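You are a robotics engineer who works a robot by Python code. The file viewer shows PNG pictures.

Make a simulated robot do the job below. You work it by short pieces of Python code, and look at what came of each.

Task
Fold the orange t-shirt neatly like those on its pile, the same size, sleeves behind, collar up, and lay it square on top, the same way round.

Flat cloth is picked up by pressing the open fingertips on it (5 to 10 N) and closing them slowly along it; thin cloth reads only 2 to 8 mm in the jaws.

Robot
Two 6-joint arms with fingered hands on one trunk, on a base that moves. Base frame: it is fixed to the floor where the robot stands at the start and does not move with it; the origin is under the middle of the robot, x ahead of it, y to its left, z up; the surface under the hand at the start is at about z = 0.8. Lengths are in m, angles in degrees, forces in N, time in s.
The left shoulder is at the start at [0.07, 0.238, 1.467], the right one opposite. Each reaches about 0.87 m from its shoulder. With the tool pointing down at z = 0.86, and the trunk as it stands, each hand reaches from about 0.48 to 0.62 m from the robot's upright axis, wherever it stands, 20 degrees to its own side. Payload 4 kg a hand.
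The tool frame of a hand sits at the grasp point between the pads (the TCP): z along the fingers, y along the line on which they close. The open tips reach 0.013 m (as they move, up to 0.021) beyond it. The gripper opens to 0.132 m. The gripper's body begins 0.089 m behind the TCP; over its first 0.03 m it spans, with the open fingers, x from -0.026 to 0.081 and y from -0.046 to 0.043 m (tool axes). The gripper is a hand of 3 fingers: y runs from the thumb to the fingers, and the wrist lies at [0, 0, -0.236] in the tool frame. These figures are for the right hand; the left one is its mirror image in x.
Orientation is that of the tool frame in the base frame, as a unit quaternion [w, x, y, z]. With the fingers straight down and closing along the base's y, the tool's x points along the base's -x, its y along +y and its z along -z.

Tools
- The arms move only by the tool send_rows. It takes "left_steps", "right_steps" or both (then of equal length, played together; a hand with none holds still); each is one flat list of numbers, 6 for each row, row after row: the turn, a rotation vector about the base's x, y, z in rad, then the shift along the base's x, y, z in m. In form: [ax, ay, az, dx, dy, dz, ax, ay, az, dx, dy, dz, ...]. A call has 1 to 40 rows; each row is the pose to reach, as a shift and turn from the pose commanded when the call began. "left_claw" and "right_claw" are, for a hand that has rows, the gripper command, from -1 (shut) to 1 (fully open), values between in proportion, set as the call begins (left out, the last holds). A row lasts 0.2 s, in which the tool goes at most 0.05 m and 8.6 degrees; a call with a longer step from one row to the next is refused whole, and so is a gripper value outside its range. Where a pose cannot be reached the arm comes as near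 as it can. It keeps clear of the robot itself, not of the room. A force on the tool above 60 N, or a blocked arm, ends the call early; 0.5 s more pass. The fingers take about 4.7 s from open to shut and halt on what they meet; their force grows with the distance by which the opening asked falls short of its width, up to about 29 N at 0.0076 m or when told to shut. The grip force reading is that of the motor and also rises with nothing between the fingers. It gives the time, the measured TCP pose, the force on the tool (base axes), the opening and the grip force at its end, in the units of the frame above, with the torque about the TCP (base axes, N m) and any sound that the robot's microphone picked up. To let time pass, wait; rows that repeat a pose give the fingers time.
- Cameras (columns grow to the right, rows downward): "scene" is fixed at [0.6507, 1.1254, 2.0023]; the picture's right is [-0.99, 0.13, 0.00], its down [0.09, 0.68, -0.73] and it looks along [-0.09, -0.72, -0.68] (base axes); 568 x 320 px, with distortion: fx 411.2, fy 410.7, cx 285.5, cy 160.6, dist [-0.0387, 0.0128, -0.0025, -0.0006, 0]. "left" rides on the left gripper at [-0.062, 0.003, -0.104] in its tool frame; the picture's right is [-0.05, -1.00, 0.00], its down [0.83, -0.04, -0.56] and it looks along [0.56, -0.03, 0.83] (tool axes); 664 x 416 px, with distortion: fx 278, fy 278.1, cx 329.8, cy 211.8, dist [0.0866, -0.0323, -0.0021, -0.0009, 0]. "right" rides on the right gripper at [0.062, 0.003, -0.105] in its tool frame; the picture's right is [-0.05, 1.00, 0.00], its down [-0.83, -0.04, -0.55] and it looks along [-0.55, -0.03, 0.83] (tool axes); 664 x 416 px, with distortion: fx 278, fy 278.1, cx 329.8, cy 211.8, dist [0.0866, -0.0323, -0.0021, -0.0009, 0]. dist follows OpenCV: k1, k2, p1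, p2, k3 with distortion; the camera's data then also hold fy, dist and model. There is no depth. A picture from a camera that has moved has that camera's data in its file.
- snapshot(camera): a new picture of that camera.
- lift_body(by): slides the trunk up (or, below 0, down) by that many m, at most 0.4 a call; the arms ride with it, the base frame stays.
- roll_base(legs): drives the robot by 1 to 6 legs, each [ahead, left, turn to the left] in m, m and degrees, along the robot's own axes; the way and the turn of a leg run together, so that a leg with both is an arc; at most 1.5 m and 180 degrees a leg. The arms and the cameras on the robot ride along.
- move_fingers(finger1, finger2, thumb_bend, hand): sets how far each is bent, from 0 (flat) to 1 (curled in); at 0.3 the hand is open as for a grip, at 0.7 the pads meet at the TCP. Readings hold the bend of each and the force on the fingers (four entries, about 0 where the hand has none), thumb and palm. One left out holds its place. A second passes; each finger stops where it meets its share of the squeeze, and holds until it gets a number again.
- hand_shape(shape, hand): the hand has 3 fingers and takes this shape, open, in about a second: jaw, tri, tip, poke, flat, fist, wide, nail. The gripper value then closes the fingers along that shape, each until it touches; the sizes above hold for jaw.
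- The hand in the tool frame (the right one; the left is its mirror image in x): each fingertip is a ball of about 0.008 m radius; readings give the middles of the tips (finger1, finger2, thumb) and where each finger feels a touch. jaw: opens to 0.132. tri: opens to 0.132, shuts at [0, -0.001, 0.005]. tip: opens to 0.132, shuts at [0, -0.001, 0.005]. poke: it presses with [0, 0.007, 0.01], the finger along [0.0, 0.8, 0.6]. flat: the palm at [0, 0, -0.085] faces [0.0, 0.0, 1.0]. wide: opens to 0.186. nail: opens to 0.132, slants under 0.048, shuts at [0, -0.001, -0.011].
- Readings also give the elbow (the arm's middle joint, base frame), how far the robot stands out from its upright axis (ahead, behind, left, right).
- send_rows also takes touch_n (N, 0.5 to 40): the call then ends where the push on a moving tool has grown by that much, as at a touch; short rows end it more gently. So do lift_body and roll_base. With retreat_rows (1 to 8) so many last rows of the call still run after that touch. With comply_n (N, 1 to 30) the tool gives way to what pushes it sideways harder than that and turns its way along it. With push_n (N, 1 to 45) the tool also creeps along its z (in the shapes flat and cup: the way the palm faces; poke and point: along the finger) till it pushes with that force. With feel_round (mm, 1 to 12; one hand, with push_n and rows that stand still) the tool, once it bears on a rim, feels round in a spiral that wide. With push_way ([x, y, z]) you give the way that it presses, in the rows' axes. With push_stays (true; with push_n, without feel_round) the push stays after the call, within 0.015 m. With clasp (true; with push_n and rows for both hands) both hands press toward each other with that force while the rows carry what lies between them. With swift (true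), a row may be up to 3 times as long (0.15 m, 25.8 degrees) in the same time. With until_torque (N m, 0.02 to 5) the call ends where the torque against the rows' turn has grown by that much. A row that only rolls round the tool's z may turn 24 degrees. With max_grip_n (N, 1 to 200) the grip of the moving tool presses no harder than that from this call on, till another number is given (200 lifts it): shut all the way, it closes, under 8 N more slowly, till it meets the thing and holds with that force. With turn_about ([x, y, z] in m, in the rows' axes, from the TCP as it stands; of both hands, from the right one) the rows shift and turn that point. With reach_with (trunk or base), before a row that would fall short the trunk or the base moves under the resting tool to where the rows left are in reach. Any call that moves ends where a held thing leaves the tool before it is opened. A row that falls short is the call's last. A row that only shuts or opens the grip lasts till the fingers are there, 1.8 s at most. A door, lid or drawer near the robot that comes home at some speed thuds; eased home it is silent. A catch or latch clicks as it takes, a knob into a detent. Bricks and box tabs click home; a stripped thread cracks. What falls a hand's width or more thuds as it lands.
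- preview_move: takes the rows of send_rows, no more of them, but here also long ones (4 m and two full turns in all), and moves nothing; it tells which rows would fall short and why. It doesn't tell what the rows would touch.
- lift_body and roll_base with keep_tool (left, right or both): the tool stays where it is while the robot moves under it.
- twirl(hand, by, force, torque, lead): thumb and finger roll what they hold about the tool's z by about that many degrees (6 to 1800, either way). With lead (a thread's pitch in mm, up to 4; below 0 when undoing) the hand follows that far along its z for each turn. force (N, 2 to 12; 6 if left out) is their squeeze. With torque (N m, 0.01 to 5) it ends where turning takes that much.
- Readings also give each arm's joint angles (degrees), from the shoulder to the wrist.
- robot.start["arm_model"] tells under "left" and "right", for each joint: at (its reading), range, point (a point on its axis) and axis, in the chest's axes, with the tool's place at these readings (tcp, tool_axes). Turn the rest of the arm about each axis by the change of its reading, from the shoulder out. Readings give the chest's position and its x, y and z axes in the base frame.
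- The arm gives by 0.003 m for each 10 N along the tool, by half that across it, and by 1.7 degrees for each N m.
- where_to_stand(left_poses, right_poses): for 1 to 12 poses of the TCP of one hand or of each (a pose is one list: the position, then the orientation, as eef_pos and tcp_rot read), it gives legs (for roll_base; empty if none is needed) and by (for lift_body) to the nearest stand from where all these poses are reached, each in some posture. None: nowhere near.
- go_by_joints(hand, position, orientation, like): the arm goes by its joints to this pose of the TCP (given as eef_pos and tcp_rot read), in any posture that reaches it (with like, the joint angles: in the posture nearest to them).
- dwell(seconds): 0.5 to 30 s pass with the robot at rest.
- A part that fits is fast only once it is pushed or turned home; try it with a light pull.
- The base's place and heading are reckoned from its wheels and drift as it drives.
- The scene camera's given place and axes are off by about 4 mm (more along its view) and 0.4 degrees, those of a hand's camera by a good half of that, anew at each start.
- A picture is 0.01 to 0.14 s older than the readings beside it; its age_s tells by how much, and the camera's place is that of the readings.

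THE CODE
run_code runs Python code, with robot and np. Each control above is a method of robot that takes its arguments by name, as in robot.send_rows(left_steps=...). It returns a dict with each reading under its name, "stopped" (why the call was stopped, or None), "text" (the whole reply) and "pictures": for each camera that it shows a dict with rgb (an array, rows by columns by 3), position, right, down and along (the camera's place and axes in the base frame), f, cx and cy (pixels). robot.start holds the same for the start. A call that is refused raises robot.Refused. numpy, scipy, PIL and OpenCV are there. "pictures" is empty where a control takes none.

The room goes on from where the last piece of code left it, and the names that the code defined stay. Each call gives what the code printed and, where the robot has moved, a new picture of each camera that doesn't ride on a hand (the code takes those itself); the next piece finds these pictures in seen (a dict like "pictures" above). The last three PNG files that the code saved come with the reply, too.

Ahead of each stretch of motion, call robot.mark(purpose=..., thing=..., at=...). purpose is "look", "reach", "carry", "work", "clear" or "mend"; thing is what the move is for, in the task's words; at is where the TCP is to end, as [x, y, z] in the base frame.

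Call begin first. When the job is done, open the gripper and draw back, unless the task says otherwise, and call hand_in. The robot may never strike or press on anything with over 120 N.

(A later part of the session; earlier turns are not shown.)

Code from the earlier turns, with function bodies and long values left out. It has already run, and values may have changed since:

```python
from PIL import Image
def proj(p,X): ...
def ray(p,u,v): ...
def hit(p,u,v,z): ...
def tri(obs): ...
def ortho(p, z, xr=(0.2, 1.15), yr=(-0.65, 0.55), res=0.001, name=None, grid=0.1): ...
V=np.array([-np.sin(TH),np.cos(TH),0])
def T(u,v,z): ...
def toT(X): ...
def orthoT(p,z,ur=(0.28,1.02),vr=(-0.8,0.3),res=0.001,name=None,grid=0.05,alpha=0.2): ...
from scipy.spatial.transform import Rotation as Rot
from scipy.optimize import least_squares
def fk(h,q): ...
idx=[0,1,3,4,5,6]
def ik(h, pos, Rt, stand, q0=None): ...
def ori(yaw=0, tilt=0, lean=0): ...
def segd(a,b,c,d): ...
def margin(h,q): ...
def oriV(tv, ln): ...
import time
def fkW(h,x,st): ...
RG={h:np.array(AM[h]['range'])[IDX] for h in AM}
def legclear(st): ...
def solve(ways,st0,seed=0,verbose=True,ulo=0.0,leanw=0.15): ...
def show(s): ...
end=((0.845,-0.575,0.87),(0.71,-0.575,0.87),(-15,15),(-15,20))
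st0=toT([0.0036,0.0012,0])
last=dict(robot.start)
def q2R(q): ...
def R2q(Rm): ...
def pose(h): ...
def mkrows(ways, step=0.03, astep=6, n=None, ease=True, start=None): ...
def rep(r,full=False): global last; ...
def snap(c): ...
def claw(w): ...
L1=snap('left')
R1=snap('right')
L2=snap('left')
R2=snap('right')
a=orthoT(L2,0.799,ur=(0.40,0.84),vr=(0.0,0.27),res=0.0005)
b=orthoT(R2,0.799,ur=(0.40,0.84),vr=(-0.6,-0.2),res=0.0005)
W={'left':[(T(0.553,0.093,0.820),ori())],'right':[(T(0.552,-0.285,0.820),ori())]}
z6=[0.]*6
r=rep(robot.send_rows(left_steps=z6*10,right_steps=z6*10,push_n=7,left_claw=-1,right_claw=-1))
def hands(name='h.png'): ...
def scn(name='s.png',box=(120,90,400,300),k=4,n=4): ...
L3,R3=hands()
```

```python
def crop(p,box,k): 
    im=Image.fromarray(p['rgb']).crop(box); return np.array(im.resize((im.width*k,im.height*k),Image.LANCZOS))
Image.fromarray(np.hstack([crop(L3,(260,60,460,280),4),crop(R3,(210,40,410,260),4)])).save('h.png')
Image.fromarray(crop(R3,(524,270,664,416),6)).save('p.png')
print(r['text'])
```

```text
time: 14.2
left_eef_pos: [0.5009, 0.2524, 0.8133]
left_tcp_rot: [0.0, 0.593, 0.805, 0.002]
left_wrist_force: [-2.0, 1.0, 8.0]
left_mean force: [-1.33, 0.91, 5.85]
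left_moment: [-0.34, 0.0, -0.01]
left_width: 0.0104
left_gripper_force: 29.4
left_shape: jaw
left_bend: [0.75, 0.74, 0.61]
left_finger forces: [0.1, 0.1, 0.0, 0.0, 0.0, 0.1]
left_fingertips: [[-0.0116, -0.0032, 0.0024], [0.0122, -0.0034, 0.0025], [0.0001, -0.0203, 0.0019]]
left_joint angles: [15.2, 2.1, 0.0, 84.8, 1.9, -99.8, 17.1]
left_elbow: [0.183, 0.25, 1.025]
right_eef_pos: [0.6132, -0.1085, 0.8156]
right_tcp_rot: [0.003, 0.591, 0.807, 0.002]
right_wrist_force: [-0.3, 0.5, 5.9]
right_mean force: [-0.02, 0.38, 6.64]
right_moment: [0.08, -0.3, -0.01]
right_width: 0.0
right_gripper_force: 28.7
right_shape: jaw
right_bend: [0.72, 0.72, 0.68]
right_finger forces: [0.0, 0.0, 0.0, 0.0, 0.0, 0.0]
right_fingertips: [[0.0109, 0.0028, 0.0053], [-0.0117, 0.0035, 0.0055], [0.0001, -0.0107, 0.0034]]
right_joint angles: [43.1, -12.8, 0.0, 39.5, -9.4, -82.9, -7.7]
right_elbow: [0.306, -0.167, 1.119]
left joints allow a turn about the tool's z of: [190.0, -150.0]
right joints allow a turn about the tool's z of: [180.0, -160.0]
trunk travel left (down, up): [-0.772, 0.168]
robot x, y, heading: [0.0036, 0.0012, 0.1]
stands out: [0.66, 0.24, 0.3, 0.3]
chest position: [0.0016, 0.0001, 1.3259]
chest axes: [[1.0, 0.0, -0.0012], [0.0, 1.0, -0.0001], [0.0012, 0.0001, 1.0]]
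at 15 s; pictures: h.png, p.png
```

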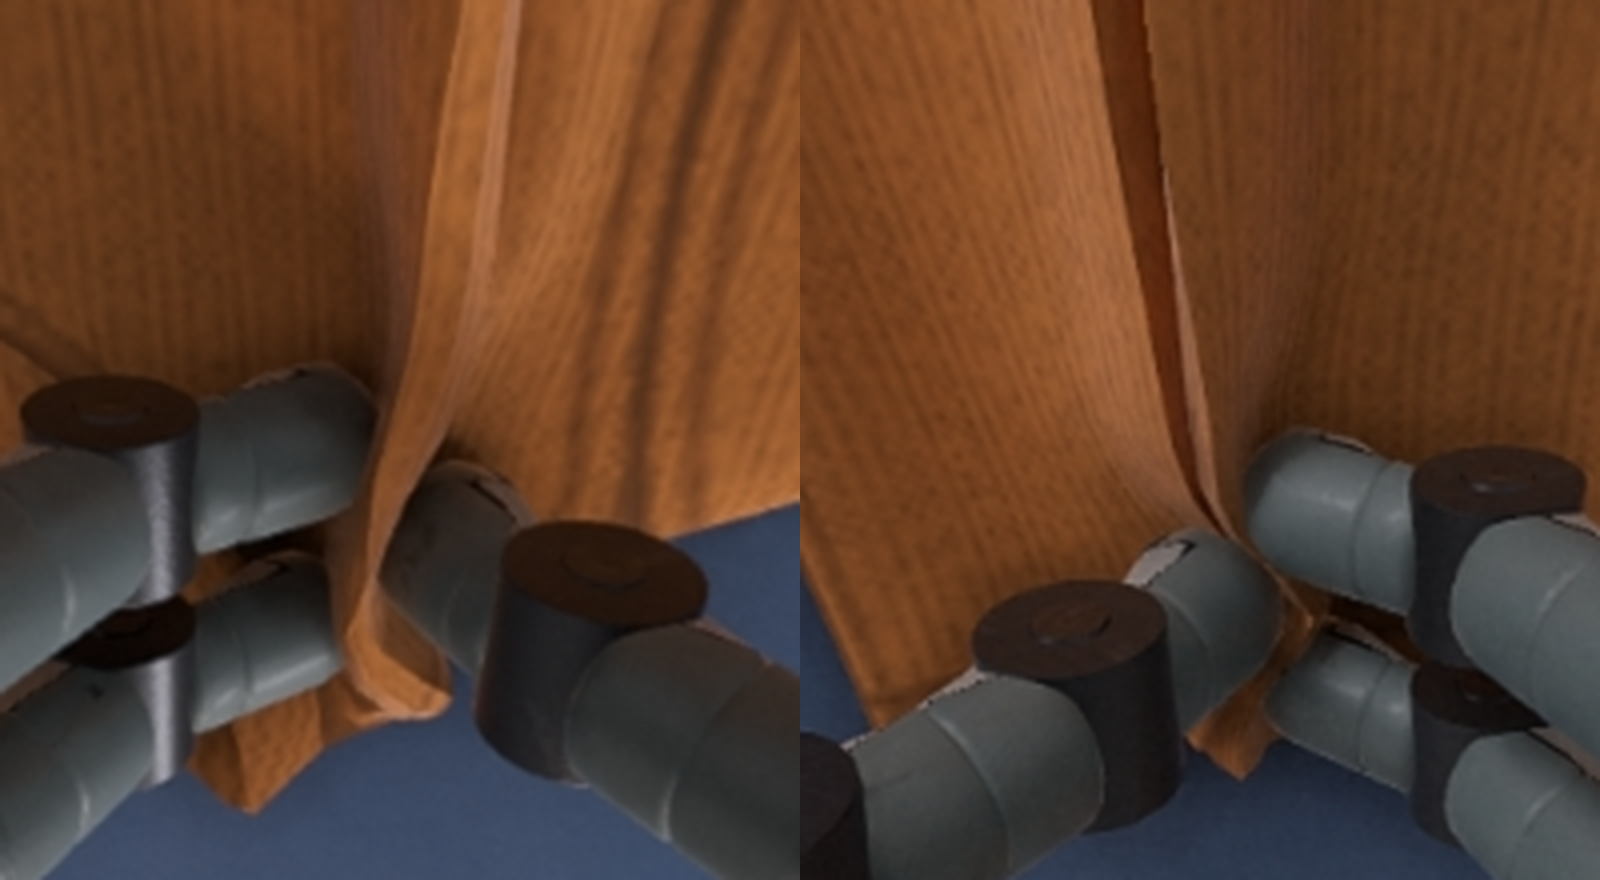

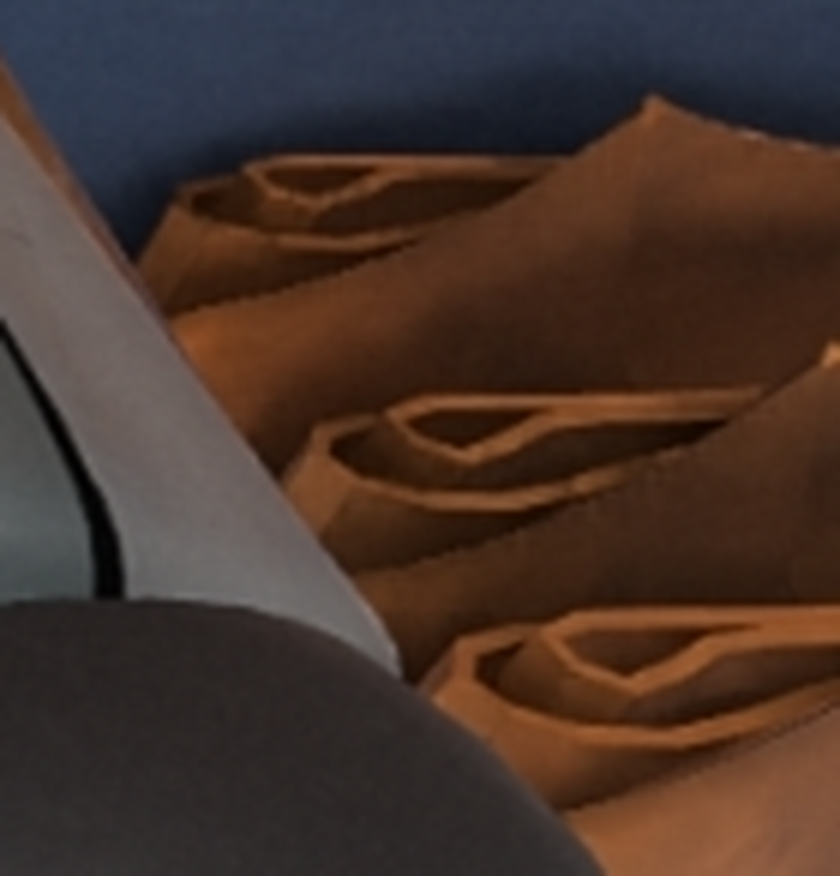

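```python
def pinch_off(h):
    t=np.array(last[h+'_fingertips']); return ((t[0]+t[1])/2+t[2])/2*[0,1,1]
OFF={h:pinch_off(h) for h in ['left','right']}; print(OFF)
def at(h,u,v,z,Rm): return (T(u,v,z)-Rm@OFF[h],Rm)
def pinchpos(h): p,Rm=pose(h); return toT(p+Rm@pinch_off(h))
VL,VR=0.094,-0.288
def both(path): return {'left':[at('left',u,VL,z,ori(0,t)) for u,z,t in path],'right':[at('right',u,VR,z,ori(0,t)) for u,z,t in path]}
rows=mkrows(both([(0.548,0.85,0),(0.55,0.93,12),(0.55,1.02,28)]),step=0.015,astep=3)
print(robot.preview_move(**rows)['text'])
robot.mark(purpose='work',thing='orange t-shirt: lift by the fold line to fold the sides behind',at=T(0.51,0.094,1.17).tolist())
rep(robot.send_rows(**rows)); print(pinchpos('left'),pinchpos('right'))
L4,R4=hands(); S4=scn(box=(120,50,420,300))
```

```text
{'left': array([ 0.   , -0.012,  0.002]), 'right': array([-0.   , -0.004,  0.004])}
right hand would fall short: row 9, 10, 11, 12, 13, 14, 15, 16, 17, 18 (row 9: the arm would meet the robot's body; short by 0.011 m and 2.0 degrees; the last pose is in reach with the trunk moved by -0.55 m; with reach_with the robot looks for a place from which the rows are in reach)
left fingertips at the last pose, as now bent (base frame): [[0.508, 0.245, 1.021], [0.501, 0.269, 1.02], [0.49, 0.252, 1.013]]
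right fingertips at the last pose, as now bent (base frame): [[0.612, -0.098, 1.019], [0.619, -0.121, 1.019], [0.604, -0.113, 1.015]]
t 18.5 stopped None chest [0.0037, 0.0004, 1.3258]
  left [0.561 0.094 0.917] z-> [ 0.16  0.   -0.99] F [-0.1  1.4 -1.7] w 0.0093 gf 29.1 ff [0.0, 0.0, 0.1, 0.0, 0.0, 0.0] q [14.3, 1.5, 0.0, 105.0, -1.5, -110.3, 16.5]
  right [ 0.551 -0.287  0.907] z-> [ 0.12 -0.   -0.99] F [-1.5  0.5  0.8] w 0.0 gf 28.8 ff [0.0, 0.1, 0.0, 0.1, 0.1, 0.0] q [34.9, -15.0, 0.0, 69.7, -11.3, -98.4, -11.4]
[0.549 0.094 0.913] [ 0.547 -0.287  0.902]
at 19 s; pictures: scene, h.png, s.png
```

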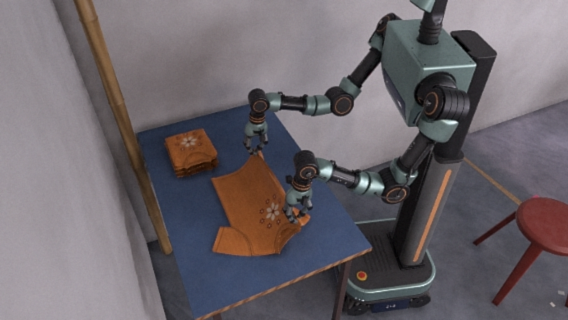

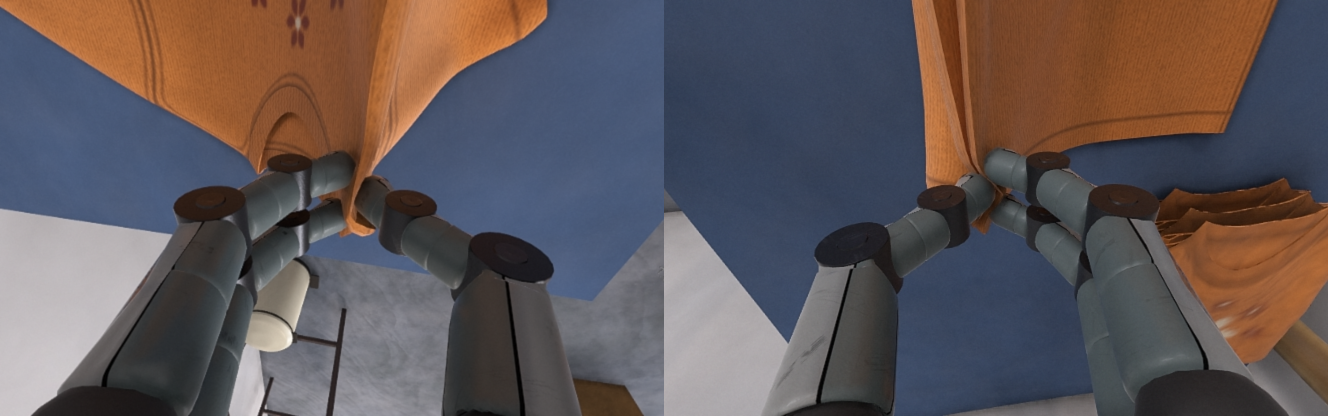

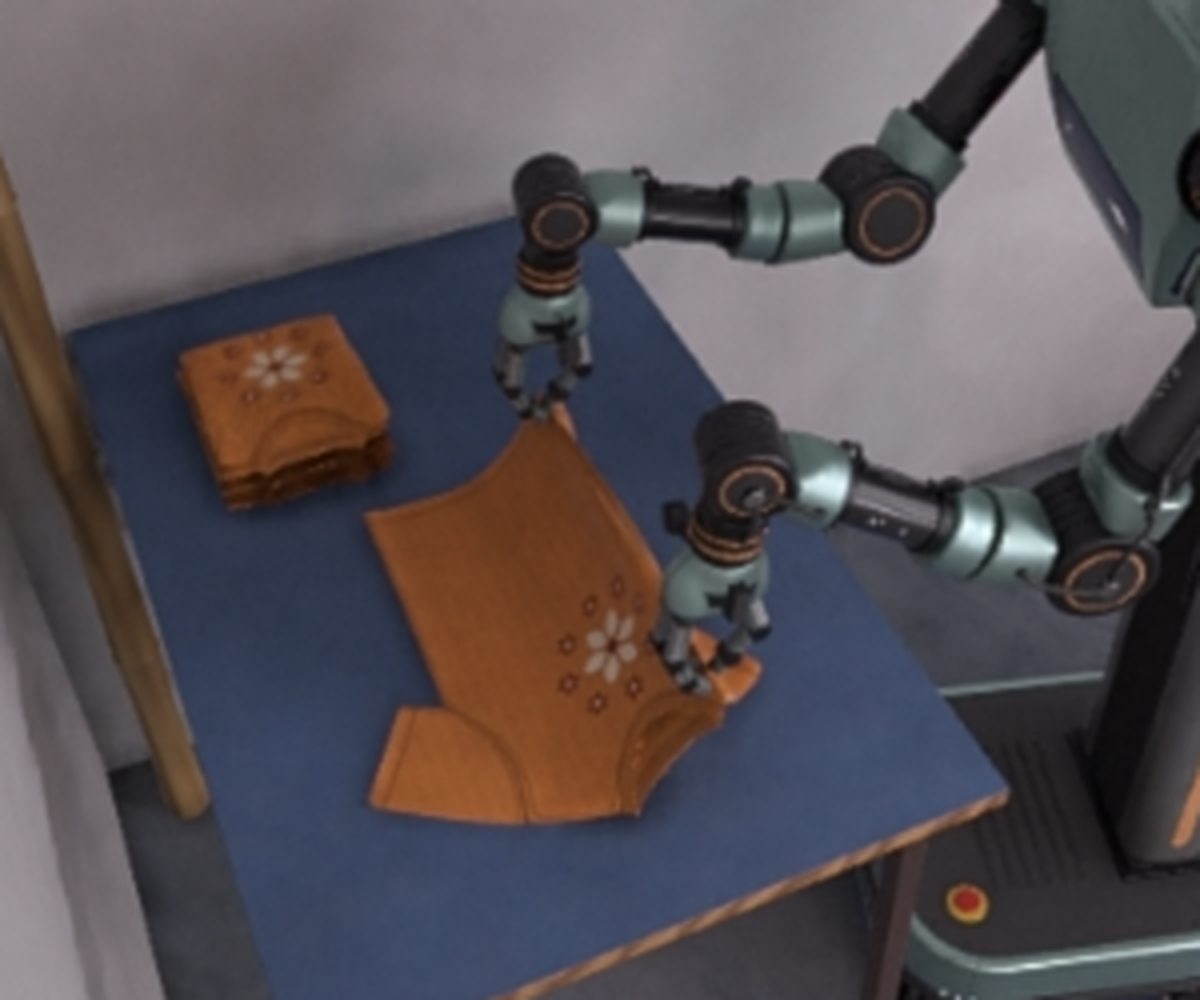

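```python
print(last['text'][:600])
print(robot.preview_move(left_steps=z6,right_steps=z6)['text'])
for h in ['left','right']:
    p,Rm=pose(h); print((p+np.array(last[h+'_fingertips'])@Rm.T).round(3))
def probe(h,q):
    a,b,_=fk(h,q); c=np.array(last['chest position']); Rc=np.array(last['chest axes']).T
    p=c+Rc@a; Rw=Rc@b; p0,R0=pose(h)
    return robot.preview_move(**{h+'_steps':np.r_[Rot.from_matrix(Rw@R0.T).as_rotvec(),p-p0].tolist()})['text'].split('\n')[0]
t=time.time()
for j1,j4 in [(0,90),(15,90),(25,80),(35,70),(35,30),(45,50),(60,40),(75,20)]:
    for j2 in [-8,-11,-13,-15,-17,-19,-22]:
        s=probe('right',[j1,j2,0,j4,0,-min(110,j1+j4),-10])
        if 'every' not in s: print(j1,j4,j2,s[:150]); break
    else: print(j1,j4,'all ok')
print(time.time()-t)
```

```text
time: 18.5
left_eef_pos: [0.5075, 0.2569, 0.9167]
left_tcp_rot: [0.048, 0.59, 0.803, 0.067]
left_wrist_force: [-0.5, 1.3, -1.7]
left_moment: [-0.34, -0.19, -0.06]
left_width: 0.0093
left_gripper_force: 29.1
left_shape: jaw
left_bend: [0.75, 0.75, 0.61]
left_finger forces: [0.0, 0.0, 0.1, 0.0, 0.0, 0.0]
left_fingertips: [[-0.0121, -0.0041, 0.0021], [0.0122, -0.0034, 0.0025], [0.0001, -0.0203, 0.0019]]
left_joint angles: [14.3, 1.5, 0.0, 105.0, -1.5, -110.3, 16.5]
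left_elbow: [0.178, 0.246, 1.023]
right_eef_pos: [0.6114, -0.1107, 0.9071]
right_tcp_rot: [0.035, 0.594, 0.802, 0.047]
right_wrist_fo
every row is in reach
left fingertips at the last pose, as now bent (base frame): [[0.508, 0.245, 0.913], [0.501, 0.269, 0.913], [0.489, 0.252, 0.911]]
right fingertips at the last pose, as now bent (base frame): [[0.611, -0.099, 0.902], [0.619, -0.121, 0.902], [0.603, -0.114, 0.902]]
[[0.508 0.244 0.914]
 [0.501 0.268 0.914]
 [0.489 0.251 0.911]]
[[ 0.61  -0.099  0.902]
 [ 0.619 -0.121  0.902]
 [ 0.602 -0.114  0.902]]
0 90 -8 right hand would fall short: row 1 (row 1: the arm would meet the robot's body; short by 0.253 m and 12.0 degrees; another posture of the arm reaches 
15 90 -8 right hand would fall short: row 1 (row 1: the arm would meet the robot's body; short by 0.127 m and 9.0 degrees; another posture of the arm reaches t
25 80 -13 right hand would fall short: row 1 (row 1: the arm would meet the robot's body; short by 0.068 m and 10.0 degrees; the last pose is in reach with the 
35 70 -17 right hand would fall short: row 1 (row 1: the arm would meet the robot's body; short by 0.066 m and 13.0 degrees; the last pose is in reach with the 
35 30 -11 right hand would fall short: row 1 (row 1: the arm would meet the robot's body; short by 0.193 m and 9.0 degrees; another posture of the arm reaches t
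45 50 -19 right hand would fall short: row 1 (row 1: the arm would meet the robot's body; short by 0.096 m and 14.0 degrees; the last pose is in reach with the 
60 40 -22 right hand would fall short: row 1 (row 1: the arm would meet the robot's body; short by 0.161 m and 16.0 degrees; the last pose is in reach with the 
75 20 -22 right hand would fall short: row 1 (row 1: the arm would meet the robot's body; short by 0.187 m and 15.0 degrees; another posture of the arm reaches 
4.635245323181152
at 19 s; pictures: scene
```

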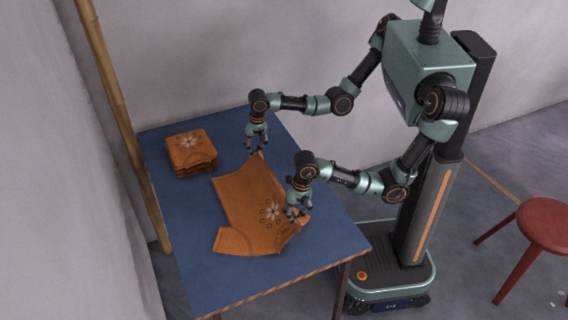

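```python
def okpose(h,q):
    s=probe(h,q); return ('every' in s) or ('another posture' in s)
LIM={}
for j1,j4 in [(-15,85),(0,90),(12,95),(25,80),(25,105),(35,70),(45,50),(58,40),(75,25)]:
    lo,hi=-23.,0.
    for k in range(5):
        m=(lo+hi)/2
        if okpose('right',[j1,m,0,j4,0,-min(105,j1+j4-10),-10]): hi=m
        else: lo=m
    LIM[(j1,j4)]=hi; print(j1,j4,round(hi,1))
```

```text
-15 85 -10.1
0 90 -10.1
12 95 -10.1
25 80 -11.5
25 105 -11.5
35 70 -14.4
45 50 -17.2
58 40 -20.1
75 25 -22.3
at 19 s; pictures: scene
```

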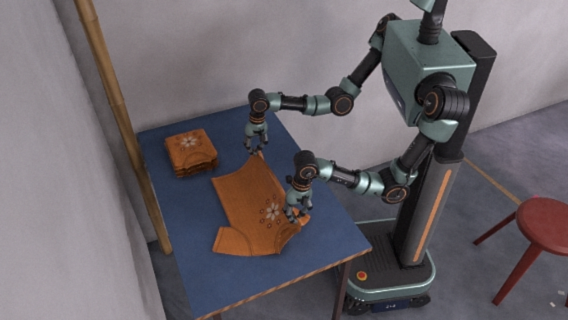

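```python
def j2lim(j1): return np.interp(j1,[15,25,35,45,58,75],[-10,-11.5,-14.5,-17.1,-20,-22.2])
def chk(path,cz,st=None,dv=0,lr=0,ll=0):
    st=st or (st0[0],st0[1],0.1)
    for u,z,t in path:
        o=[]
        for h,v,ln in [('left',VL+dv,ll),('right',VR+dv,lr)]:
            p,Rm=at(h,u,v,z,ori(0,t,ln))
            q,e,ea,pts=ik(h,p,Rm,(*st,cz)); o+=[q[idx].round(0),'e%.0f'%e,'m%.0f'%(q[1]-j2lim(q[0]))]
        print('  ',u,z,t,*o)
path=[(0.55,1.05,10),(0.55,1.16,25),(0.50,1.16,30),(0.59,1.07,30),(0.68,0.98,35),(0.60,0.91,40),(0.52,0.82,45)]
print('here');chk(path,1.49)
print('shift');chk(path,1.49,dv=-0.05,lr=8)
print('base 17');chk(path,1.47,st=(0.0,-0.097,17.3))
print('base 17b');chk(path,1.47,st=(0.04,-0.097,17.3))
```

```text
here
   0.55 1.05 10 [  12.    1.  102.   -2. -105.   16.] e0 m11 [ 32. -14.  70. -10. -93. -12.] e0 m-1
   0.55 1.16 25 [  12.   -4.  122.  -12. -110.   11.] e0 m6 [ 27. -18.  96. -11. -99. -16.] e0 m-5
   0.5 1.16 30 [  -0.  -16.  134.  -22. -102.    2.] e0 m-6 [ 16. -19. 112. -10. -98. -21.] e0 m-9
   0.59 1.07 30 [  6.  -1. 109. -10. -86.  15.] e0 m9 [ 24. -15.  81.  -7. -77. -15.] e0 m-3
   0.68 0.98 35 [ 15.   2.  79.  -9. -61.  19.] e0 m12 [ 46. -12.  28.  -3. -40. -10.] e0 m6
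   0.6 0.91 40 [ -0.  -2.  83. -18. -45.  25.] e0 m8 [ 23. -10.  51.   2. -35. -18.] e0 m1
   0.52 0.82 45 [ -9.  -5.  71. -42. -23.  48.] e0 m5 [ 13.  -7.  43.  25. -15. -40.] e0 m3
shift
   0.55 1.05 10 [  15.   -8.   98.  -11. -103.   15.] e0 m2 [ 36.  -4.  65.   7. -94. -15.] e0 m11
   0.55 1.16 25 [  13.  -18.  118.  -25. -105.    5.] e0 m-8 [  31.   -3.   92.   12. -101.  -13.] e0 m11
   0.5 1.16 30 [   2.  -23.  130.  -26. -101.   -1.] e11 m-13 [  20.    1.  107.   17. -100.  -12.] e0 m12
   0.59 1.07 30 [  8. -12. 105. -19. -84.  13.] e0 m-2 [ 29.  -3.  76.  13. -79. -18.] e0 m10
   0.68 0.98 35 [ 18.  -4.  74. -16. -60.  21.] e0 m6 [ 55.  -4.  11.  24. -36. -33.] e4 m15
   0.6 0.91 40 [  3.  -9.  79. -26. -44.  27.] e0 m1 [ 28.  -2.  43.  28. -38. -37.] e0 m11
   0.52 0.82 45 [ -6. -11.  66. -54. -24.  55.] e0 m-1 [ 20.   1.  33.  62. -24. -72.] e0 m12
base 17
   0.55 1.05 10 [  23.   -7.   90.   -7. -103.    0.] e0 m4 [  22.   -8.   92.   -8. -104.   -0.] e0 m3
   0.55 1.16 25 [  21.  -11.  112.  -12. -108.   -4.] e0 m-0 [  20.  -12.  114.  -13. -108.   -5.] e0 m-2
   0.5 1.16 30 [  10.  -17.  126.  -16. -105.  -10.] e0 m-7 [   8.  -18.  127.  -17. -104.  -11.] e0 m-8
   0.59 1.07 30 [ 16.  -9.  99.  -9. -85.  -1.] e0 m1 [ 14.  -9. 101.  -9. -85.  -2.] e0 m1
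   0.68 0.98 35 [ 27.  -5.  65.  -6. -57.   3.] e0 m7 [ 25.  -6.  67.  -7. -58.   3.] e0 m6
   0.6 0.91 40 [  9.  -6.  76.  -7. -44.   2.] e0 m4 [  7.  -6.  77.  -8. -44.   2.] e0 m4
   0.52 0.82 45 [ -3.  -6.  69. -11. -21.   6.] e0 m4 [ -3.  -6.  69. -11. -21.   6.] e0 m4
base 17b
   0.55 1.05 10 [  16.   -9.  100.   -9. -106.   -2.] e0 m1 [  15.  -10.  102.  -10. -107.   -2.] e0 m0
   0.55 1.16 25 [  15.  -14.  121.  -15. -110.   -8.] e0 m-4 [  14.  -16.  122.  -16. -110.   -9.] e0 m-6
   0.5 1.16 30 [   3.  -22.  134.  -20. -105.  -15.] e0 m-12 [   2.  -23.  135.  -21. -104.  -17.] e1 m-13
   0.59 1.07 30 [  9. -10. 108. -10. -87.  -3.] e0 m-0 [  8. -11. 110. -11. -87.  -4.] e0 m-1
   0.68 0.98 35 [ 18.  -6.  77.  -7. -61.   2.] e0 m4 [ 17.  -7.  79.  -7. -61.   1.] e0 m4
   0.6 0.91 40 [  1.  -7.  84.  -7. -46.   1.] e0 m3 [ -0.  -7.  85.  -8. -45.   1.] e0 m3
   0.52 0.82 45 [-10.  -6.  76. -10. -21.   4.] e0 m4 [-11.  -6.  76. -11. -20.   5.] e0 m4
at 19 s; pictures: none, as the robot has not moved
```

```python
def solve(ways,st0_,seed=0,fix=None,leanw=0.15,yaww=0.5):
    rng=np.random.default_rng(seed); n=len(ways)
    x0=np.r_[st0_,np.tile(np.r_[40,-5,50,0,-90,110,40,-5,50,0,-90,-100],n)+rng.normal(0,5,12*n)]
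    lo=np.r_[-0.2,-0.42,-60,1.10,np.tile(np.r_[RG['left'][:,0]+3,RG['right'][:,0]+3],n)]
    hi=np.r_[0.31,0.3,30,1.48,np.tile(np.r_[RG['left'][:,1]-3,RG['right'][:,1]-3],n)]
    for i in range(n): lo[4+12*i+2]=18; lo[4+12*i+8]=18
    x0=np.clip(x0,lo+1e-3,hi-1e-3)
    def f(x):
        st=x[:4]; r=[]; ph=np.radians(17.3-st[2])
        r.append(max(0,st[0]-0.04*np.cos(ph)+0.115*abs(np.sin(ph))-0.285)*1000)
        r.append(max(0,0.04-legclear(st))*1000)
        if fix is not None: r+=list((st[:3]-fix)*[3000,3000,30])
        for i,(pl,pr,tl,tr) in enumerate(ways):
            PT=[]
            for j,(h,p,(t0,t1)) in enumerate([('left',pl,tl),('right',pr,tr)]):
                q=x[4+12*i+6*j:10+12*i+6*j]
                a,b,pts=fkW(h,q,st); PT.append(pts)
                r+=list((a-p)*1000)
                xx=b[:,0]; tv=np.degrees(np.arcsin(b[1,2])); 
                r+=[np.degrees(np.arcsin(xx[1]))*yaww,np.degrees(np.arcsin(xx[2]))*leanw,max(0,t0-tv)+max(0,tv-t1),max(0,-0.67-pts[5][1])*1000,max(0,j2lim(q[0])+1.5-q[1])*5]
            r.append(max(0,0.125-segd(PT[0][3],PT[0][5],PT[1][3],PT[1][5]))*1000)
        return np.array(r)
    s=least_squares(f,x0,bounds=(lo,hi),x_scale=np.r_[.01,.01,1,.01,np.ones(12*n)],max_nfev=80)
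    s.ways=ways
    return s
def msolve(ways,seeds,**k):
    ss=[solve(ways,s,seed=i,**k) for i,s in enumerate(seeds)]; s=min(ss,key=lambda s:s.cost); show(s); return s
seeds=[[0.25,vr,17.3-ph,cz] for vr,ph in [(-0.4,5),(-0.35,15),(-0.28,28)] for cz in (1.2,1.35)]
msolve([end],seeds)
for v0,z0 in [(-0.44,1.0),(-0.50,0.95)]:
    msolve([((0.845,v0,z0),(0.71,v0,z0),(-45,45),(-45,55)),end],seeds)
print('pick')
for uc in [0.60,0.66]:
    msolve([((uc+0.068,-0.09,0.815),(uc-0.068,-0.09,0.815),(-3,3),(-3,3))],[[uc-0.55,vr,17.3-ph,cz] for vr,ph in [(-0.05,10),(0.05,20),(0.15,30),(0.25,40)] for cz in (1.15,1.3)],leanw=1);
```

```text
stand [ 0.213 -0.288 -8.951  1.234] phi 26.3 cost 0.0 leg 0.238
   left [ 66. -15.  22.   6. -79. 129.] err [ 0. -0.  0.] tv -15 yaw 0 lean -0 wrist [ 0.845 -0.514  1.098] elbow [ 0.606 -0.309  1.136]
   right [  43.  -15.   62.    9. -112. -102.] err [0. 0. 0.] tv 20 yaw -0 lean 0 wrist [ 0.71  -0.656  1.092] elbow [ 0.414 -0.56   1.03 ]
stand [  0.236  -0.192 -21.459   1.268] phi 38.8 cost 0.0 leg 0.123
   left [  42.    3.   84.   21. -112.  138.] err [ 0. -0.  0.] tv -22 yaw 0 lean -0 wrist [ 0.845 -0.352  1.219] elbow [ 0.633 -0.186  1.054]
   right [  59.  -19.   34.   45. -112. -100.] err [ 0. -0. -0.] tv 55 yaw -0 lean 1 wrist [ 0.711 -0.634  1.135] elbow [ 0.419 -0.513  1.14 ]
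   left [ 65. -10.  18.   5. -71. 136.] err [-0.  0.  0.] tv -15 yaw -0 lean -2 wrist [ 0.838 -0.514  1.098] elbow [ 0.634 -0.28   1.163]
   right [  59.  -18.   27.    6.  -93. -113.] err [-0. -0.  0.] tv 15 yaw 0 lean -1 wrist [ 0.707 -0.638  1.098] elbow [ 0.416 -0.518  1.139]
stand [  0.25   -0.226 -18.419   1.288] phi 35.7 cost 0.0 leg 0.149
   left [  44.   -8.   68.    4. -104.  132.] err [-0. -0.  0.] tv -13 yaw -0 lean -0 wrist [ 0.845 -0.446  1.18 ] elbow [ 0.613 -0.253  1.084]
   right [  50.  -15.   45.   35. -112. -104.] err [ 0. -0.  0.] tv 46 yaw -0 lean 0 wrist [ 0.71  -0.67   1.114] elbow [ 0.421 -0.54   1.111]
   left [ 55. -12.  33.   4. -78. 134.] err [-0.  0.  0.] tv -15 yaw -0 lean -0 wrist [ 0.845 -0.514  1.098] elbow [ 0.627 -0.287  1.135]
   right [  48.  -16.   44.    8. -101. -112.] err [ 0. -0.  0.] tv 20 yaw -0 lean 0 wrist [ 0.71  -0.656  1.092] elbow [ 0.419 -0.532  1.105]
pick
stand [  0.069   0.3   -19.897   1.126] phi 37.2 cost 58.9 leg 0.050
   left [ 73. -15.  18.  -3. -83. 144.] err [-1.  1.  0.] tv -8 yaw -2 lean -4 wrist [ 0.649 -0.054  1.048] elbow [0.455 0.196 1.067]
   right [  58.  -19.   46.   -2. -112. -113.] err [ 1. -2. -0.] tv 10 yaw -2 lean 3 wrist [ 0.546 -0.132  1.047] elbow [ 0.258 -0.012  0.992]
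stand [  0.083   0.3   -20.215   1.1  ] phi 37.5 cost 96.8 leg 0.038
   left [ 75. -12.  18.  -2. -79. 145.] err [-2.  2.  0.] tv -12 yaw -7 lean -7 wrist [ 0.69  -0.037  1.043] elbow [0.484 0.204 1.052]
   right [  75.  -20.   18.    2.  -98. -108.] err [ 0. -1. -0.] tv 8 yaw -0 lean 1 wrist [ 0.595 -0.123  1.049] elbow [ 0.294 -0.025  1.055]
at 19 s; pictures: none, as the robot has not moved
```

```python
for uc in [0.60,0.65]:
  for lw in (0.1,):
    msolve([((uc+0.068,-0.09,0.815),(uc-0.068,-0.09,0.815),(0,3),(3,6))],[[uc-0.55,vr,17.3-ph,cz] for vr,ph in [(-0.05,10),(0.05,20),(0.15,30),(0.25,40)] for cz in (1.15,1.3)],leanw=lw,yaww=1);
def pickscan(uc,ll,lr,tl=0,tr=3,vm=-0.09,yl=0,yr=0):
    out=[]
    for ph in [25,35,45,55,65]:
        best=(-99,)
        def ev(x):
            st=(x[0],x[1],17.3-ph,x[2]); m=[]
            for h,u,o,q0 in [('left',uc+0.068,Rot.from_euler('z',yl,degrees=True).as_matrix()@oriV(tl,ll),[60,-10,0,40,0,-90,130]),('right',uc-0.068,Rot.from_euler('z',yr,degrees=True).as_matrix()@oriV(tr,-lr),[50,-10,0,40,0,-90,-110])]:
                q,e,ea,pts=ik(h,T(u,vm,0.815),o,st,q0); m+=[q[1]-j2lim(q[0])-e,(q[3]-12)/4,(115+q[5])/2,(172-abs(q[6]))/2]
            return min(m)
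        from scipy.optimize import minimize
        c=np.radians(ph); r=minimize(lambda x:-ev(x),[uc-0.62*np.cos(c),vm+0.62*np.sin(c),1.2],method='Nelder-Mead',options=dict(maxfev=90,initial_simplex=np.array([uc-0.62*np.cos(c),vm+0.62*np.sin(c),1.2])+np.vstack([np.zeros(3),np.eye(3)*0.04])))
        print('   phi',ph,'stand',r.x,'margin %.1f'%-r.fun,'leg %.3f'%legclear(np.r_[r.x[:2],17.3-ph]))
t=time.time()
for ll,lr in [(0,0),(10,15)]:
    print(ll,lr); pickscan(0.62,ll,lr)
print(time.time()-t)
```

```text
stand [  0.049   0.3   -18.519   1.1  ] phi 35.8 cost 27.4 leg 0.067
   left [ 75. -20.  18. -16. -80. 145.] err [-0.  1.  0.] tv -4 yaw -0 lean -17 wrist [ 0.6   -0.071  1.041] elbow [0.419 0.19  1.05 ]
   right [  51.  -17.   64.    3. -112. -112.] err [ 0. -1.  0.] tv 11 yaw 0 lean -9 wrist [ 0.494 -0.137  1.044] elbow [ 0.228 -0.006  0.932]
stand [  0.084   0.3   -18.409   1.1  ] phi 35.7 cost 29.3 leg 0.040
   left [ 74. -20.  18. -20. -77. 145.] err [-0.  1.  0.] tv -5 yaw -0 lean -21 wrist [ 0.634 -0.07   1.035] elbow [0.454 0.191 1.048]
   right [  51.  -17.   64.    5. -108. -112.] err [-0. -1.  0.] tv 11 yaw 0 lean -13 wrist [ 0.529 -0.137  1.041] elbow [ 0.262 -0.005  0.932]
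0 0
   phi 25 stand [0.073 0.196 1.169] margin -10.7 leg 0.016
   phi 35 stand [0.143 0.291 1.179] margin -6.8 leg -0.013
   phi 45 stand [0.194 0.372 1.156] margin -3.7 leg -0.005
   phi 55 stand [0.271 0.446 1.136] margin -0.7 leg 0.007
   phi 65 stand [0.373 0.491 1.208] margin 0.0 leg 0.011
10 15
   phi 25 stand [0.142 0.221 1.152] margin -12.6 leg -0.036
   phi 35 stand [0.208 0.3   1.168] margin -6.1 leg -0.061
   phi 45 stand [0.28  0.365 1.19 ] margin -1.4 leg -0.071
   phi 55 stand [0.335 0.429 1.185] margin 1.5 leg -0.043
   phi 65 stand [0.387 0.475 1.219] margin 1.7 leg -0.009
33.13772392272949
at 19 s; pictures: none, as the robot has not moved
```

```python
def pick_ls(ph,sep=0.138,leanw=1.0,mg=1.0,j4min=12):
    best=None
    for cz in (1.05,1.2):
        c=np.radians(ph)
        x0=np.r_[-0.62*np.cos(c),0.62*np.sin(c),cz,70,-15,25,0,-90,108+ph,55,-15,50,0,-105,-76-ph]
        lo=np.r_[-1,-1,0.95,RG['left'][:,0]+1,RG['right'][:,0]+1]; hi=np.r_[1,1,1.48,RG['left'][:,1]-1,RG['right'][:,1]-1]; lo[5]=lo[11]=j4min
        def f(x):
            st=np.array([x[0],x[1],17.3-ph,x[2]]); r=[];PT=[]
            for j,(h,p) in enumerate([('left',(sep/2,0,0.815)),('right',(-sep/2,0,0.815))]):
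                q=x[3+6*j:9+6*j]; a,b,pts=fkW(h,q,st); PT.append(pts)
                r+=list((a-p)*3000)+[np.degrees(np.arcsin(b[1,0]))*2,np.degrees(np.arcsin(b[2,0]))*leanw,np.degrees(np.arcsin(b[1,2])),max(0,j2lim(q[0])+mg-q[1])*20]
            r.append(max(0,0.115-segd(PT[0][3],PT[0][5],PT[1][3],PT[1][5]))*3000)
            return np.array(r)
        s=least_squares(f,np.clip(x0,lo+.01,hi-.01),bounds=(lo,hi),x_scale=np.r_[.01,.01,.01,np.ones(12)],max_nfev=100)
        if best is None or s.cost<best.cost: best=s
    x=best.x; st=np.array([x[0],x[1],17.3-ph,x[2]]); o=[]
    for j,h in enumerate(['left','right']):
        q=x[3+6*j:9+6*j]; a,b,pts=fkW(h,q,st); o+=[q.round(0),'tv %.0f ln %.0f'%(np.degrees(np.arcsin(b[1,2])),np.degrees(np.arcsin(b[2,0])))]
    print(ph,x[:3],*o)
for lw in (1,0.25):
    for ph in [17,30,37,45,52,58]: pick_ls(ph,leanw=lw)
```

```text
17 [-0.6    0.222  1.179] [ 70. -21.  12.  -5. -68. 126.] tv -11 ln -11 [  46.  -16.   59.    0. -114.  -94.] tv 12 ln 7
30 [-0.526  0.356  1.185] [ 70. -21.  12.  -5. -71. 140.] tv -11 ln -6 [  42.  -15.   65.   -3. -114. -110.] tv 10 ln 2
37 [-0.472  0.419  1.185] [ 70. -21.  12.  -5. -74. 147.] tv -9 ln -4 [  41.  -15.   68.   -4. -114. -118.] tv 8 ln 0
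45 [-0.406  0.481  1.181] [ 71. -21.  12.  -5. -77. 155.] tv -7 ln -2 [  40.  -15.   70.   -7. -114. -128.] tv 6 ln -1
52 [-0.343  0.526  1.174] [ 72. -21.  12.  -5. -80. 162.] tv -5 ln -0 [  41.  -15.   71.   -9. -114. -135.] tv 4 ln -1
58 [-0.285  0.559  1.166] [ 72. -21.  12.  -6. -83. 168.] tv -3 ln 0 [  41.  -15.   71.  -10. -114. -142.] tv 2 ln -1
17 [-0.679  0.225  1.003] [ 85. -21.  12. -12. -69. 127.] tv -9 ln -29 [  58.  -19.   70.   -1. -114.  -94.] tv 9 ln -15
30 [-0.598  0.356  1.049] [ 82. -21.  12. -16. -74. 141.] tv -8 ln -23 [  54.  -18.   68.   -1. -114. -107.] tv 7 ln -12
37 [-0.543  0.419  1.067] [ 80. -21.  12. -17. -77. 148.] tv -6 ln -20 [  53.  -18.   68.   -1. -114. -114.] tv 6 ln -11
45 [-0.461  0.483  1.103] [ 78. -21.  12. -15. -80. 156.] tv -5 ln -15 [  50.  -17.   66.   -4. -114. -124.] tv 4 ln -7
52 [-0.321  0.517  1.156] [ 73. -21.  12.  -1. -86. 162.] tv -2 ln 5 [  30.  -12.   93.    1. -114. -136.] tv 1 ln -14
58 [-0.274  0.552  1.165] [ 72. -21.  12.  -3. -85. 168.] tv -1 ln 3 [  35.  -14.   82.   -5. -114. -143.] tv 1 ln -8
at 19 s; pictures: none, as the robot has not moved
```

```python
pathJ=[(0.455,1.16,25),(0.56,1.07,28),(0.66,0.98,32),(0.58,0.91,40),(0.495,0.82,45)]
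def margJ(st,cz=1.48):
    m=[]
    for u,z,t in pathJ:
        for h,v in [('left',VL),('right',VR)]:
            p,Rm=at(h,u,v,z,ori(0,t)); q,e,ea,pts=ik(h,p,Rm,(*st,cz))
            m.append(min(q[1]-j2lim(q[0])-e,(q[3]-12)/4,(115+q[5])/2))
    return min(m)
res=[]
for hd,vrs in [(0,(0.02,0.05,0.08)),(8,(-0.04,-0.01,0.02)),(17.3,(-0.097,))]:
    for vr in vrs:
        for ur in (-0.08,-0.11,-0.14):
            res.append((round(margJ((ur,vr,hd)),1),hd,ur,vr))
print(sorted(res,reverse=True)[:8])
```

```text
[(np.float64(-0.4), 17.3, -0.11, -0.097), (np.float64(-3.1), 17.3, -0.08, -0.097), (np.float64(-3.9), 8, -0.08, -0.04), (np.float64(-8.7), 8, -0.08, -0.01), (np.float64(-17.9), 8, -0.08, 0.02), (np.float64(-18.9), 17.3, -0.14, -0.097), (np.float64(-21.4), 8, -0.11, 0.02), (np.float64(-22.2), 8, -0.11, -0.01)]
at 19 s; pictures: none, as the robot has not moved
```

```python
def leg_to(u,v,hd):
    x,y,h=last['robot x, y, heading']; d=T(u,v,0)[:2]-[x,y]; dt=hd-h; a=np.radians(h+dt/2); k=np.sinc(np.radians(dt/2)/np.pi)
    return [float((d@[np.cos(a),np.sin(a)])/k),float((d@[-np.sin(a),np.cos(a)])/k),float(dt)]
rep(robot.lift_body(by=0.155))
lg=leg_to(-0.105,-0.097,17.3); print(lg)
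r=rep(robot.roll_base(legs=[lg],keep_tool='both')); print(r['robot x, y, heading'],toT(np.r_[r['robot x, y, heading'][:2],0]),pinchpos('left'),pinchpos('right'))
L5,R5=hands(); S5=scn(box=(120,50,420,300))
```

```text
t 21.2 stopped None chest [0.0043, 0.0006, 1.4807]
  left [0.561 0.095 1.07 ] z-> [ 0.16  0.   -0.99] F [-0.1  1.3 -1.7] w 0.0093 gf 28.7 ff [0.0, 0.1, 0.1, 0.1, 0.0, 0.0] q [14.2, 1.5, 0.0, 104.9, -1.4, -110.2, 16.6]
  right [ 0.551 -0.288  1.061] z-> [ 0.12 -0.   -0.99] F [-1.4  0.8  0.8] w 0.0 gf 28.9 ff [0.1, 0.0, 0.1, 0.0, 0.1, 0.1] q [34.9, -14.9, 0.0, 69.6, -11.3, -98.3, -11.4]
[-0.09340491554056002, -0.11267484212015272, 17.2]
t 25.4 stopped None chest [-0.0699, -0.1237, 1.4807]
  left [0.561 0.095 1.071] z-> [ 0.16  0.   -0.99] F [-0.8  1.4 -2. ] w 0.0093 gf 29.1 ff [0.0, 0.0, 0.0, 0.0, 0.0, 0.0] q [43.9, -5.1, 0.0, 57.8, -4.4, -92.3, 3.2]
  right [ 0.552 -0.287  1.061] z-> [ 0.12  0.   -0.99] F [-1.4  0.1  0.6] w 0.0 gf 29.1 ff [0.0, 0.0, 0.0, 0.0, 0.1, 0.1] q [43.8, -5.2, 0.0, 56.4, -4.1, -93.3, 2.6]
[-0.0761, -0.1265, 17.4] [-0.11  -0.098  0.   ] [0.55  0.095 1.067] [ 0.549 -0.287  1.057]
at 26 s; pictures: scene, h.png, s.png
```

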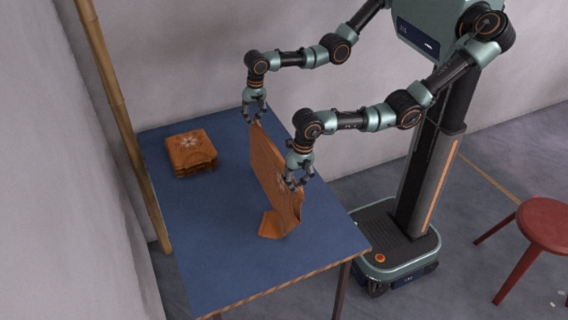

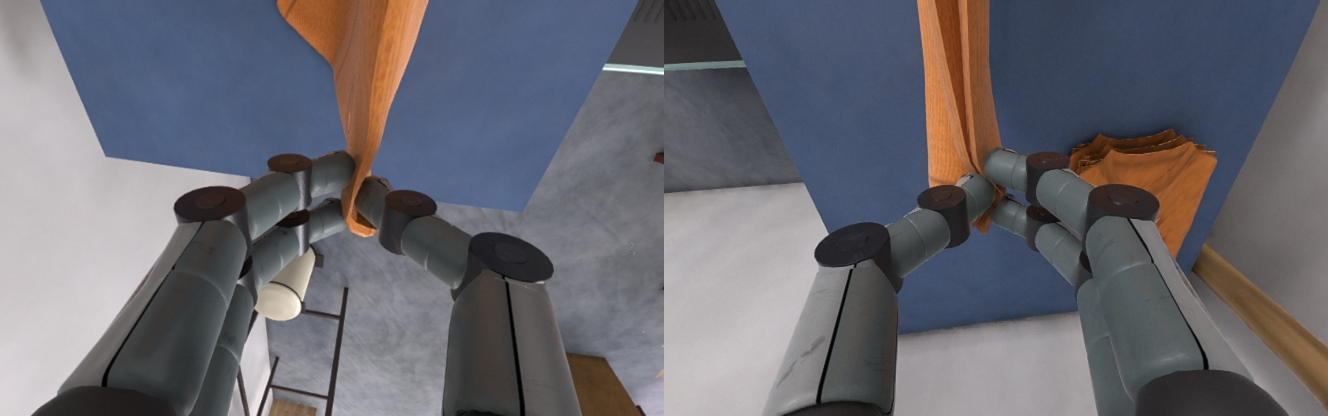

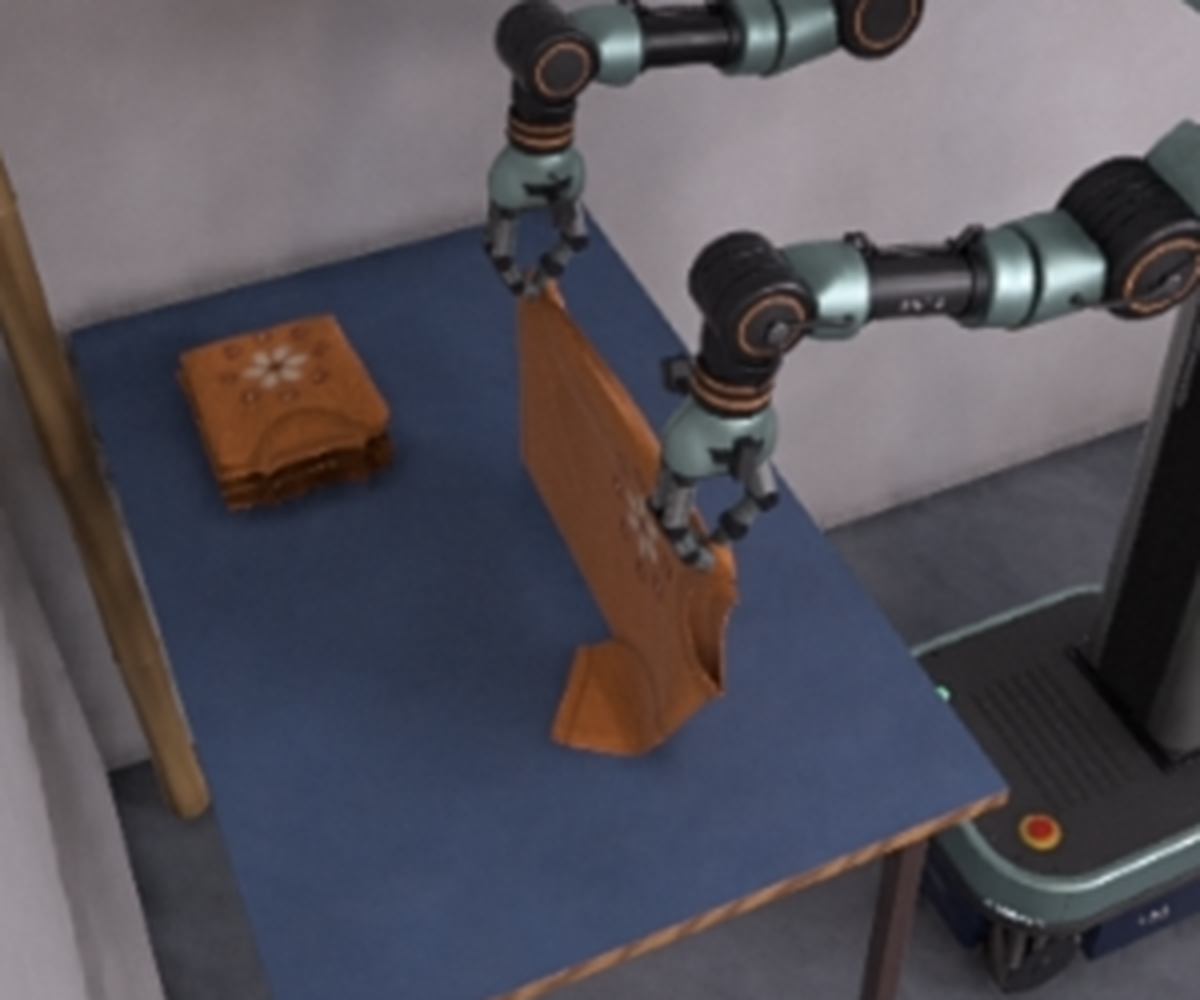

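```python
def go(rows,**k):
    pv=robot.preview_move(**rows)['text']
    if 'every row is in reach' not in pv:
        print('NOT SENT:',pv); return None
    r=rep(robot.send_rows(**rows,**k)); print('  pinch',pinchpos('left'),pinchpos('right')); return r
VL,VR=0.095,-0.2875
rows=mkrows(both([(0.50,1.12,15),(0.462,1.153,22)]),step=0.015,astep=3)
go(rows)
L6,R6=hands(); S6=scn(box=(120,50,420,300))
```

```text
t 28.9 stopped None chest [-0.0715, -0.1238, 1.4807]
  left [0.471 0.096 1.16 ] z-> [ 0.37  0.   -0.93] F [-0.8  1.6 -2.1] w 0.0091 gf 28.5 ff [0.0, 0.0, 0.1, 0.0, 0.1, 0.1] q [23.9, -9.7, 0.0, 105.5, -10.1, -107.2, -2.5]
  right [ 0.463 -0.287  1.159] z-> [ 0.37 -0.   -0.93] F [-1.6  0.3  0.8] w 0.0 gf 29.2 ff [0.1, 0.0, 0.0, 0.0, 0.1, 0.0] q [22.7, -10.7, 0.0, 107.1, -11.3, -107.6, -3.4]
  pinch [0.461 0.096 1.154] [ 0.462 -0.287  1.154]
at 30 s; pictures: scene, h.png, s.png
```

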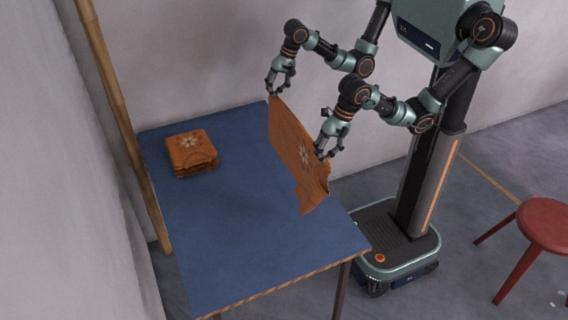

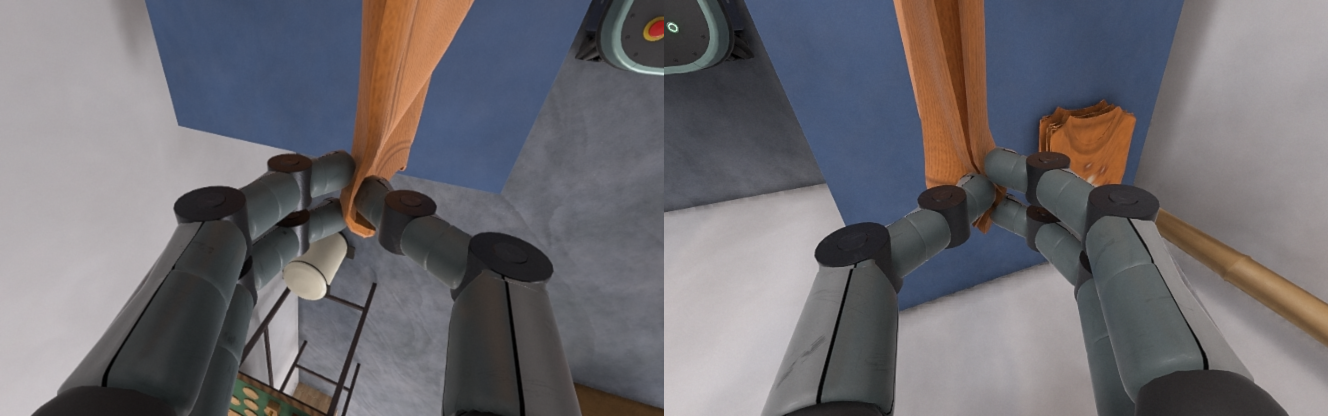

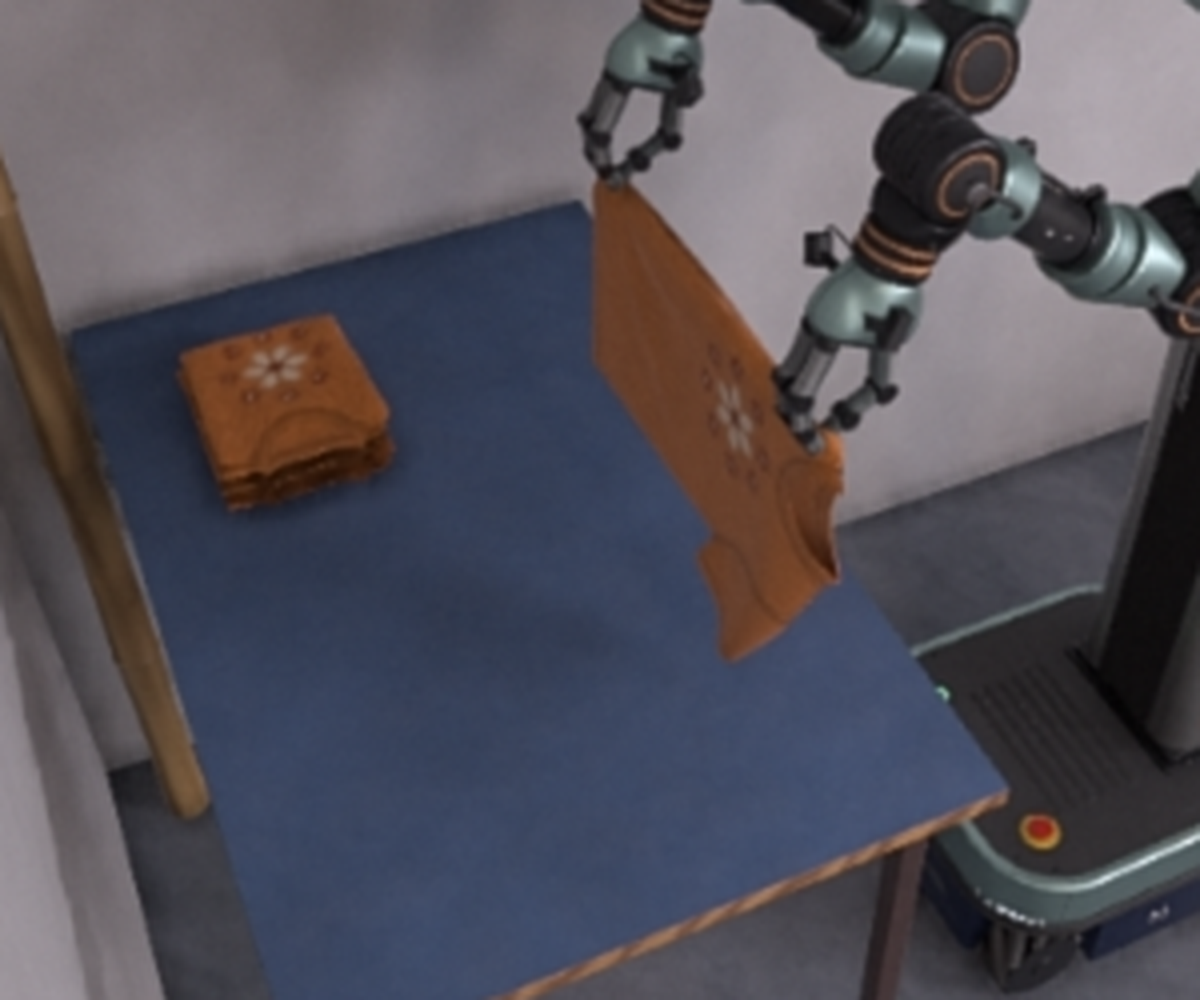

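```python
def hitv(p,px,py,v):
    d=ray(p,px,py); return toT(p['position']+d*(v-p['position']@V)/(d@V))
def sp(x,y,box=(120,50),k=4): return (box[0]+(x+.5)/k-.5,box[1]+(y+.5)/k-.5)
print('tip',hitv(S6,*sp(733,660),0.025),toT(hit(S6,*sp(733,660),0.8)))
print('cuff low',hitv(S6,*sp(699,550),-0.068))
print('hem corner',hitv(S6,*sp(596,360),-0.312))
print('flower',hitv(S6,*sp(734,419),-0.022))
for h in ['left','right']:
    p,Rm=pose(h); print(h,(proj(S6,p+Rm@pinch_off(h))-[120,50]+.5)*4)
Image.fromarray(np.hstack([crop(L6,(280,0,500,260),3),crop(R6,(190,0,410,260),3)])).save('h.png')
```

```text
tip [0.494 0.025 0.817] [0.488 0.013 0.8  ]
cuff low [ 0.486 -0.068  0.872]
hem corner [ 0.486 -0.312  0.918]
flower [ 0.478 -0.022  1.074]
left [826.667 430.052]
right [624.316 172.358]
at 30 s; pictures: h.png
```

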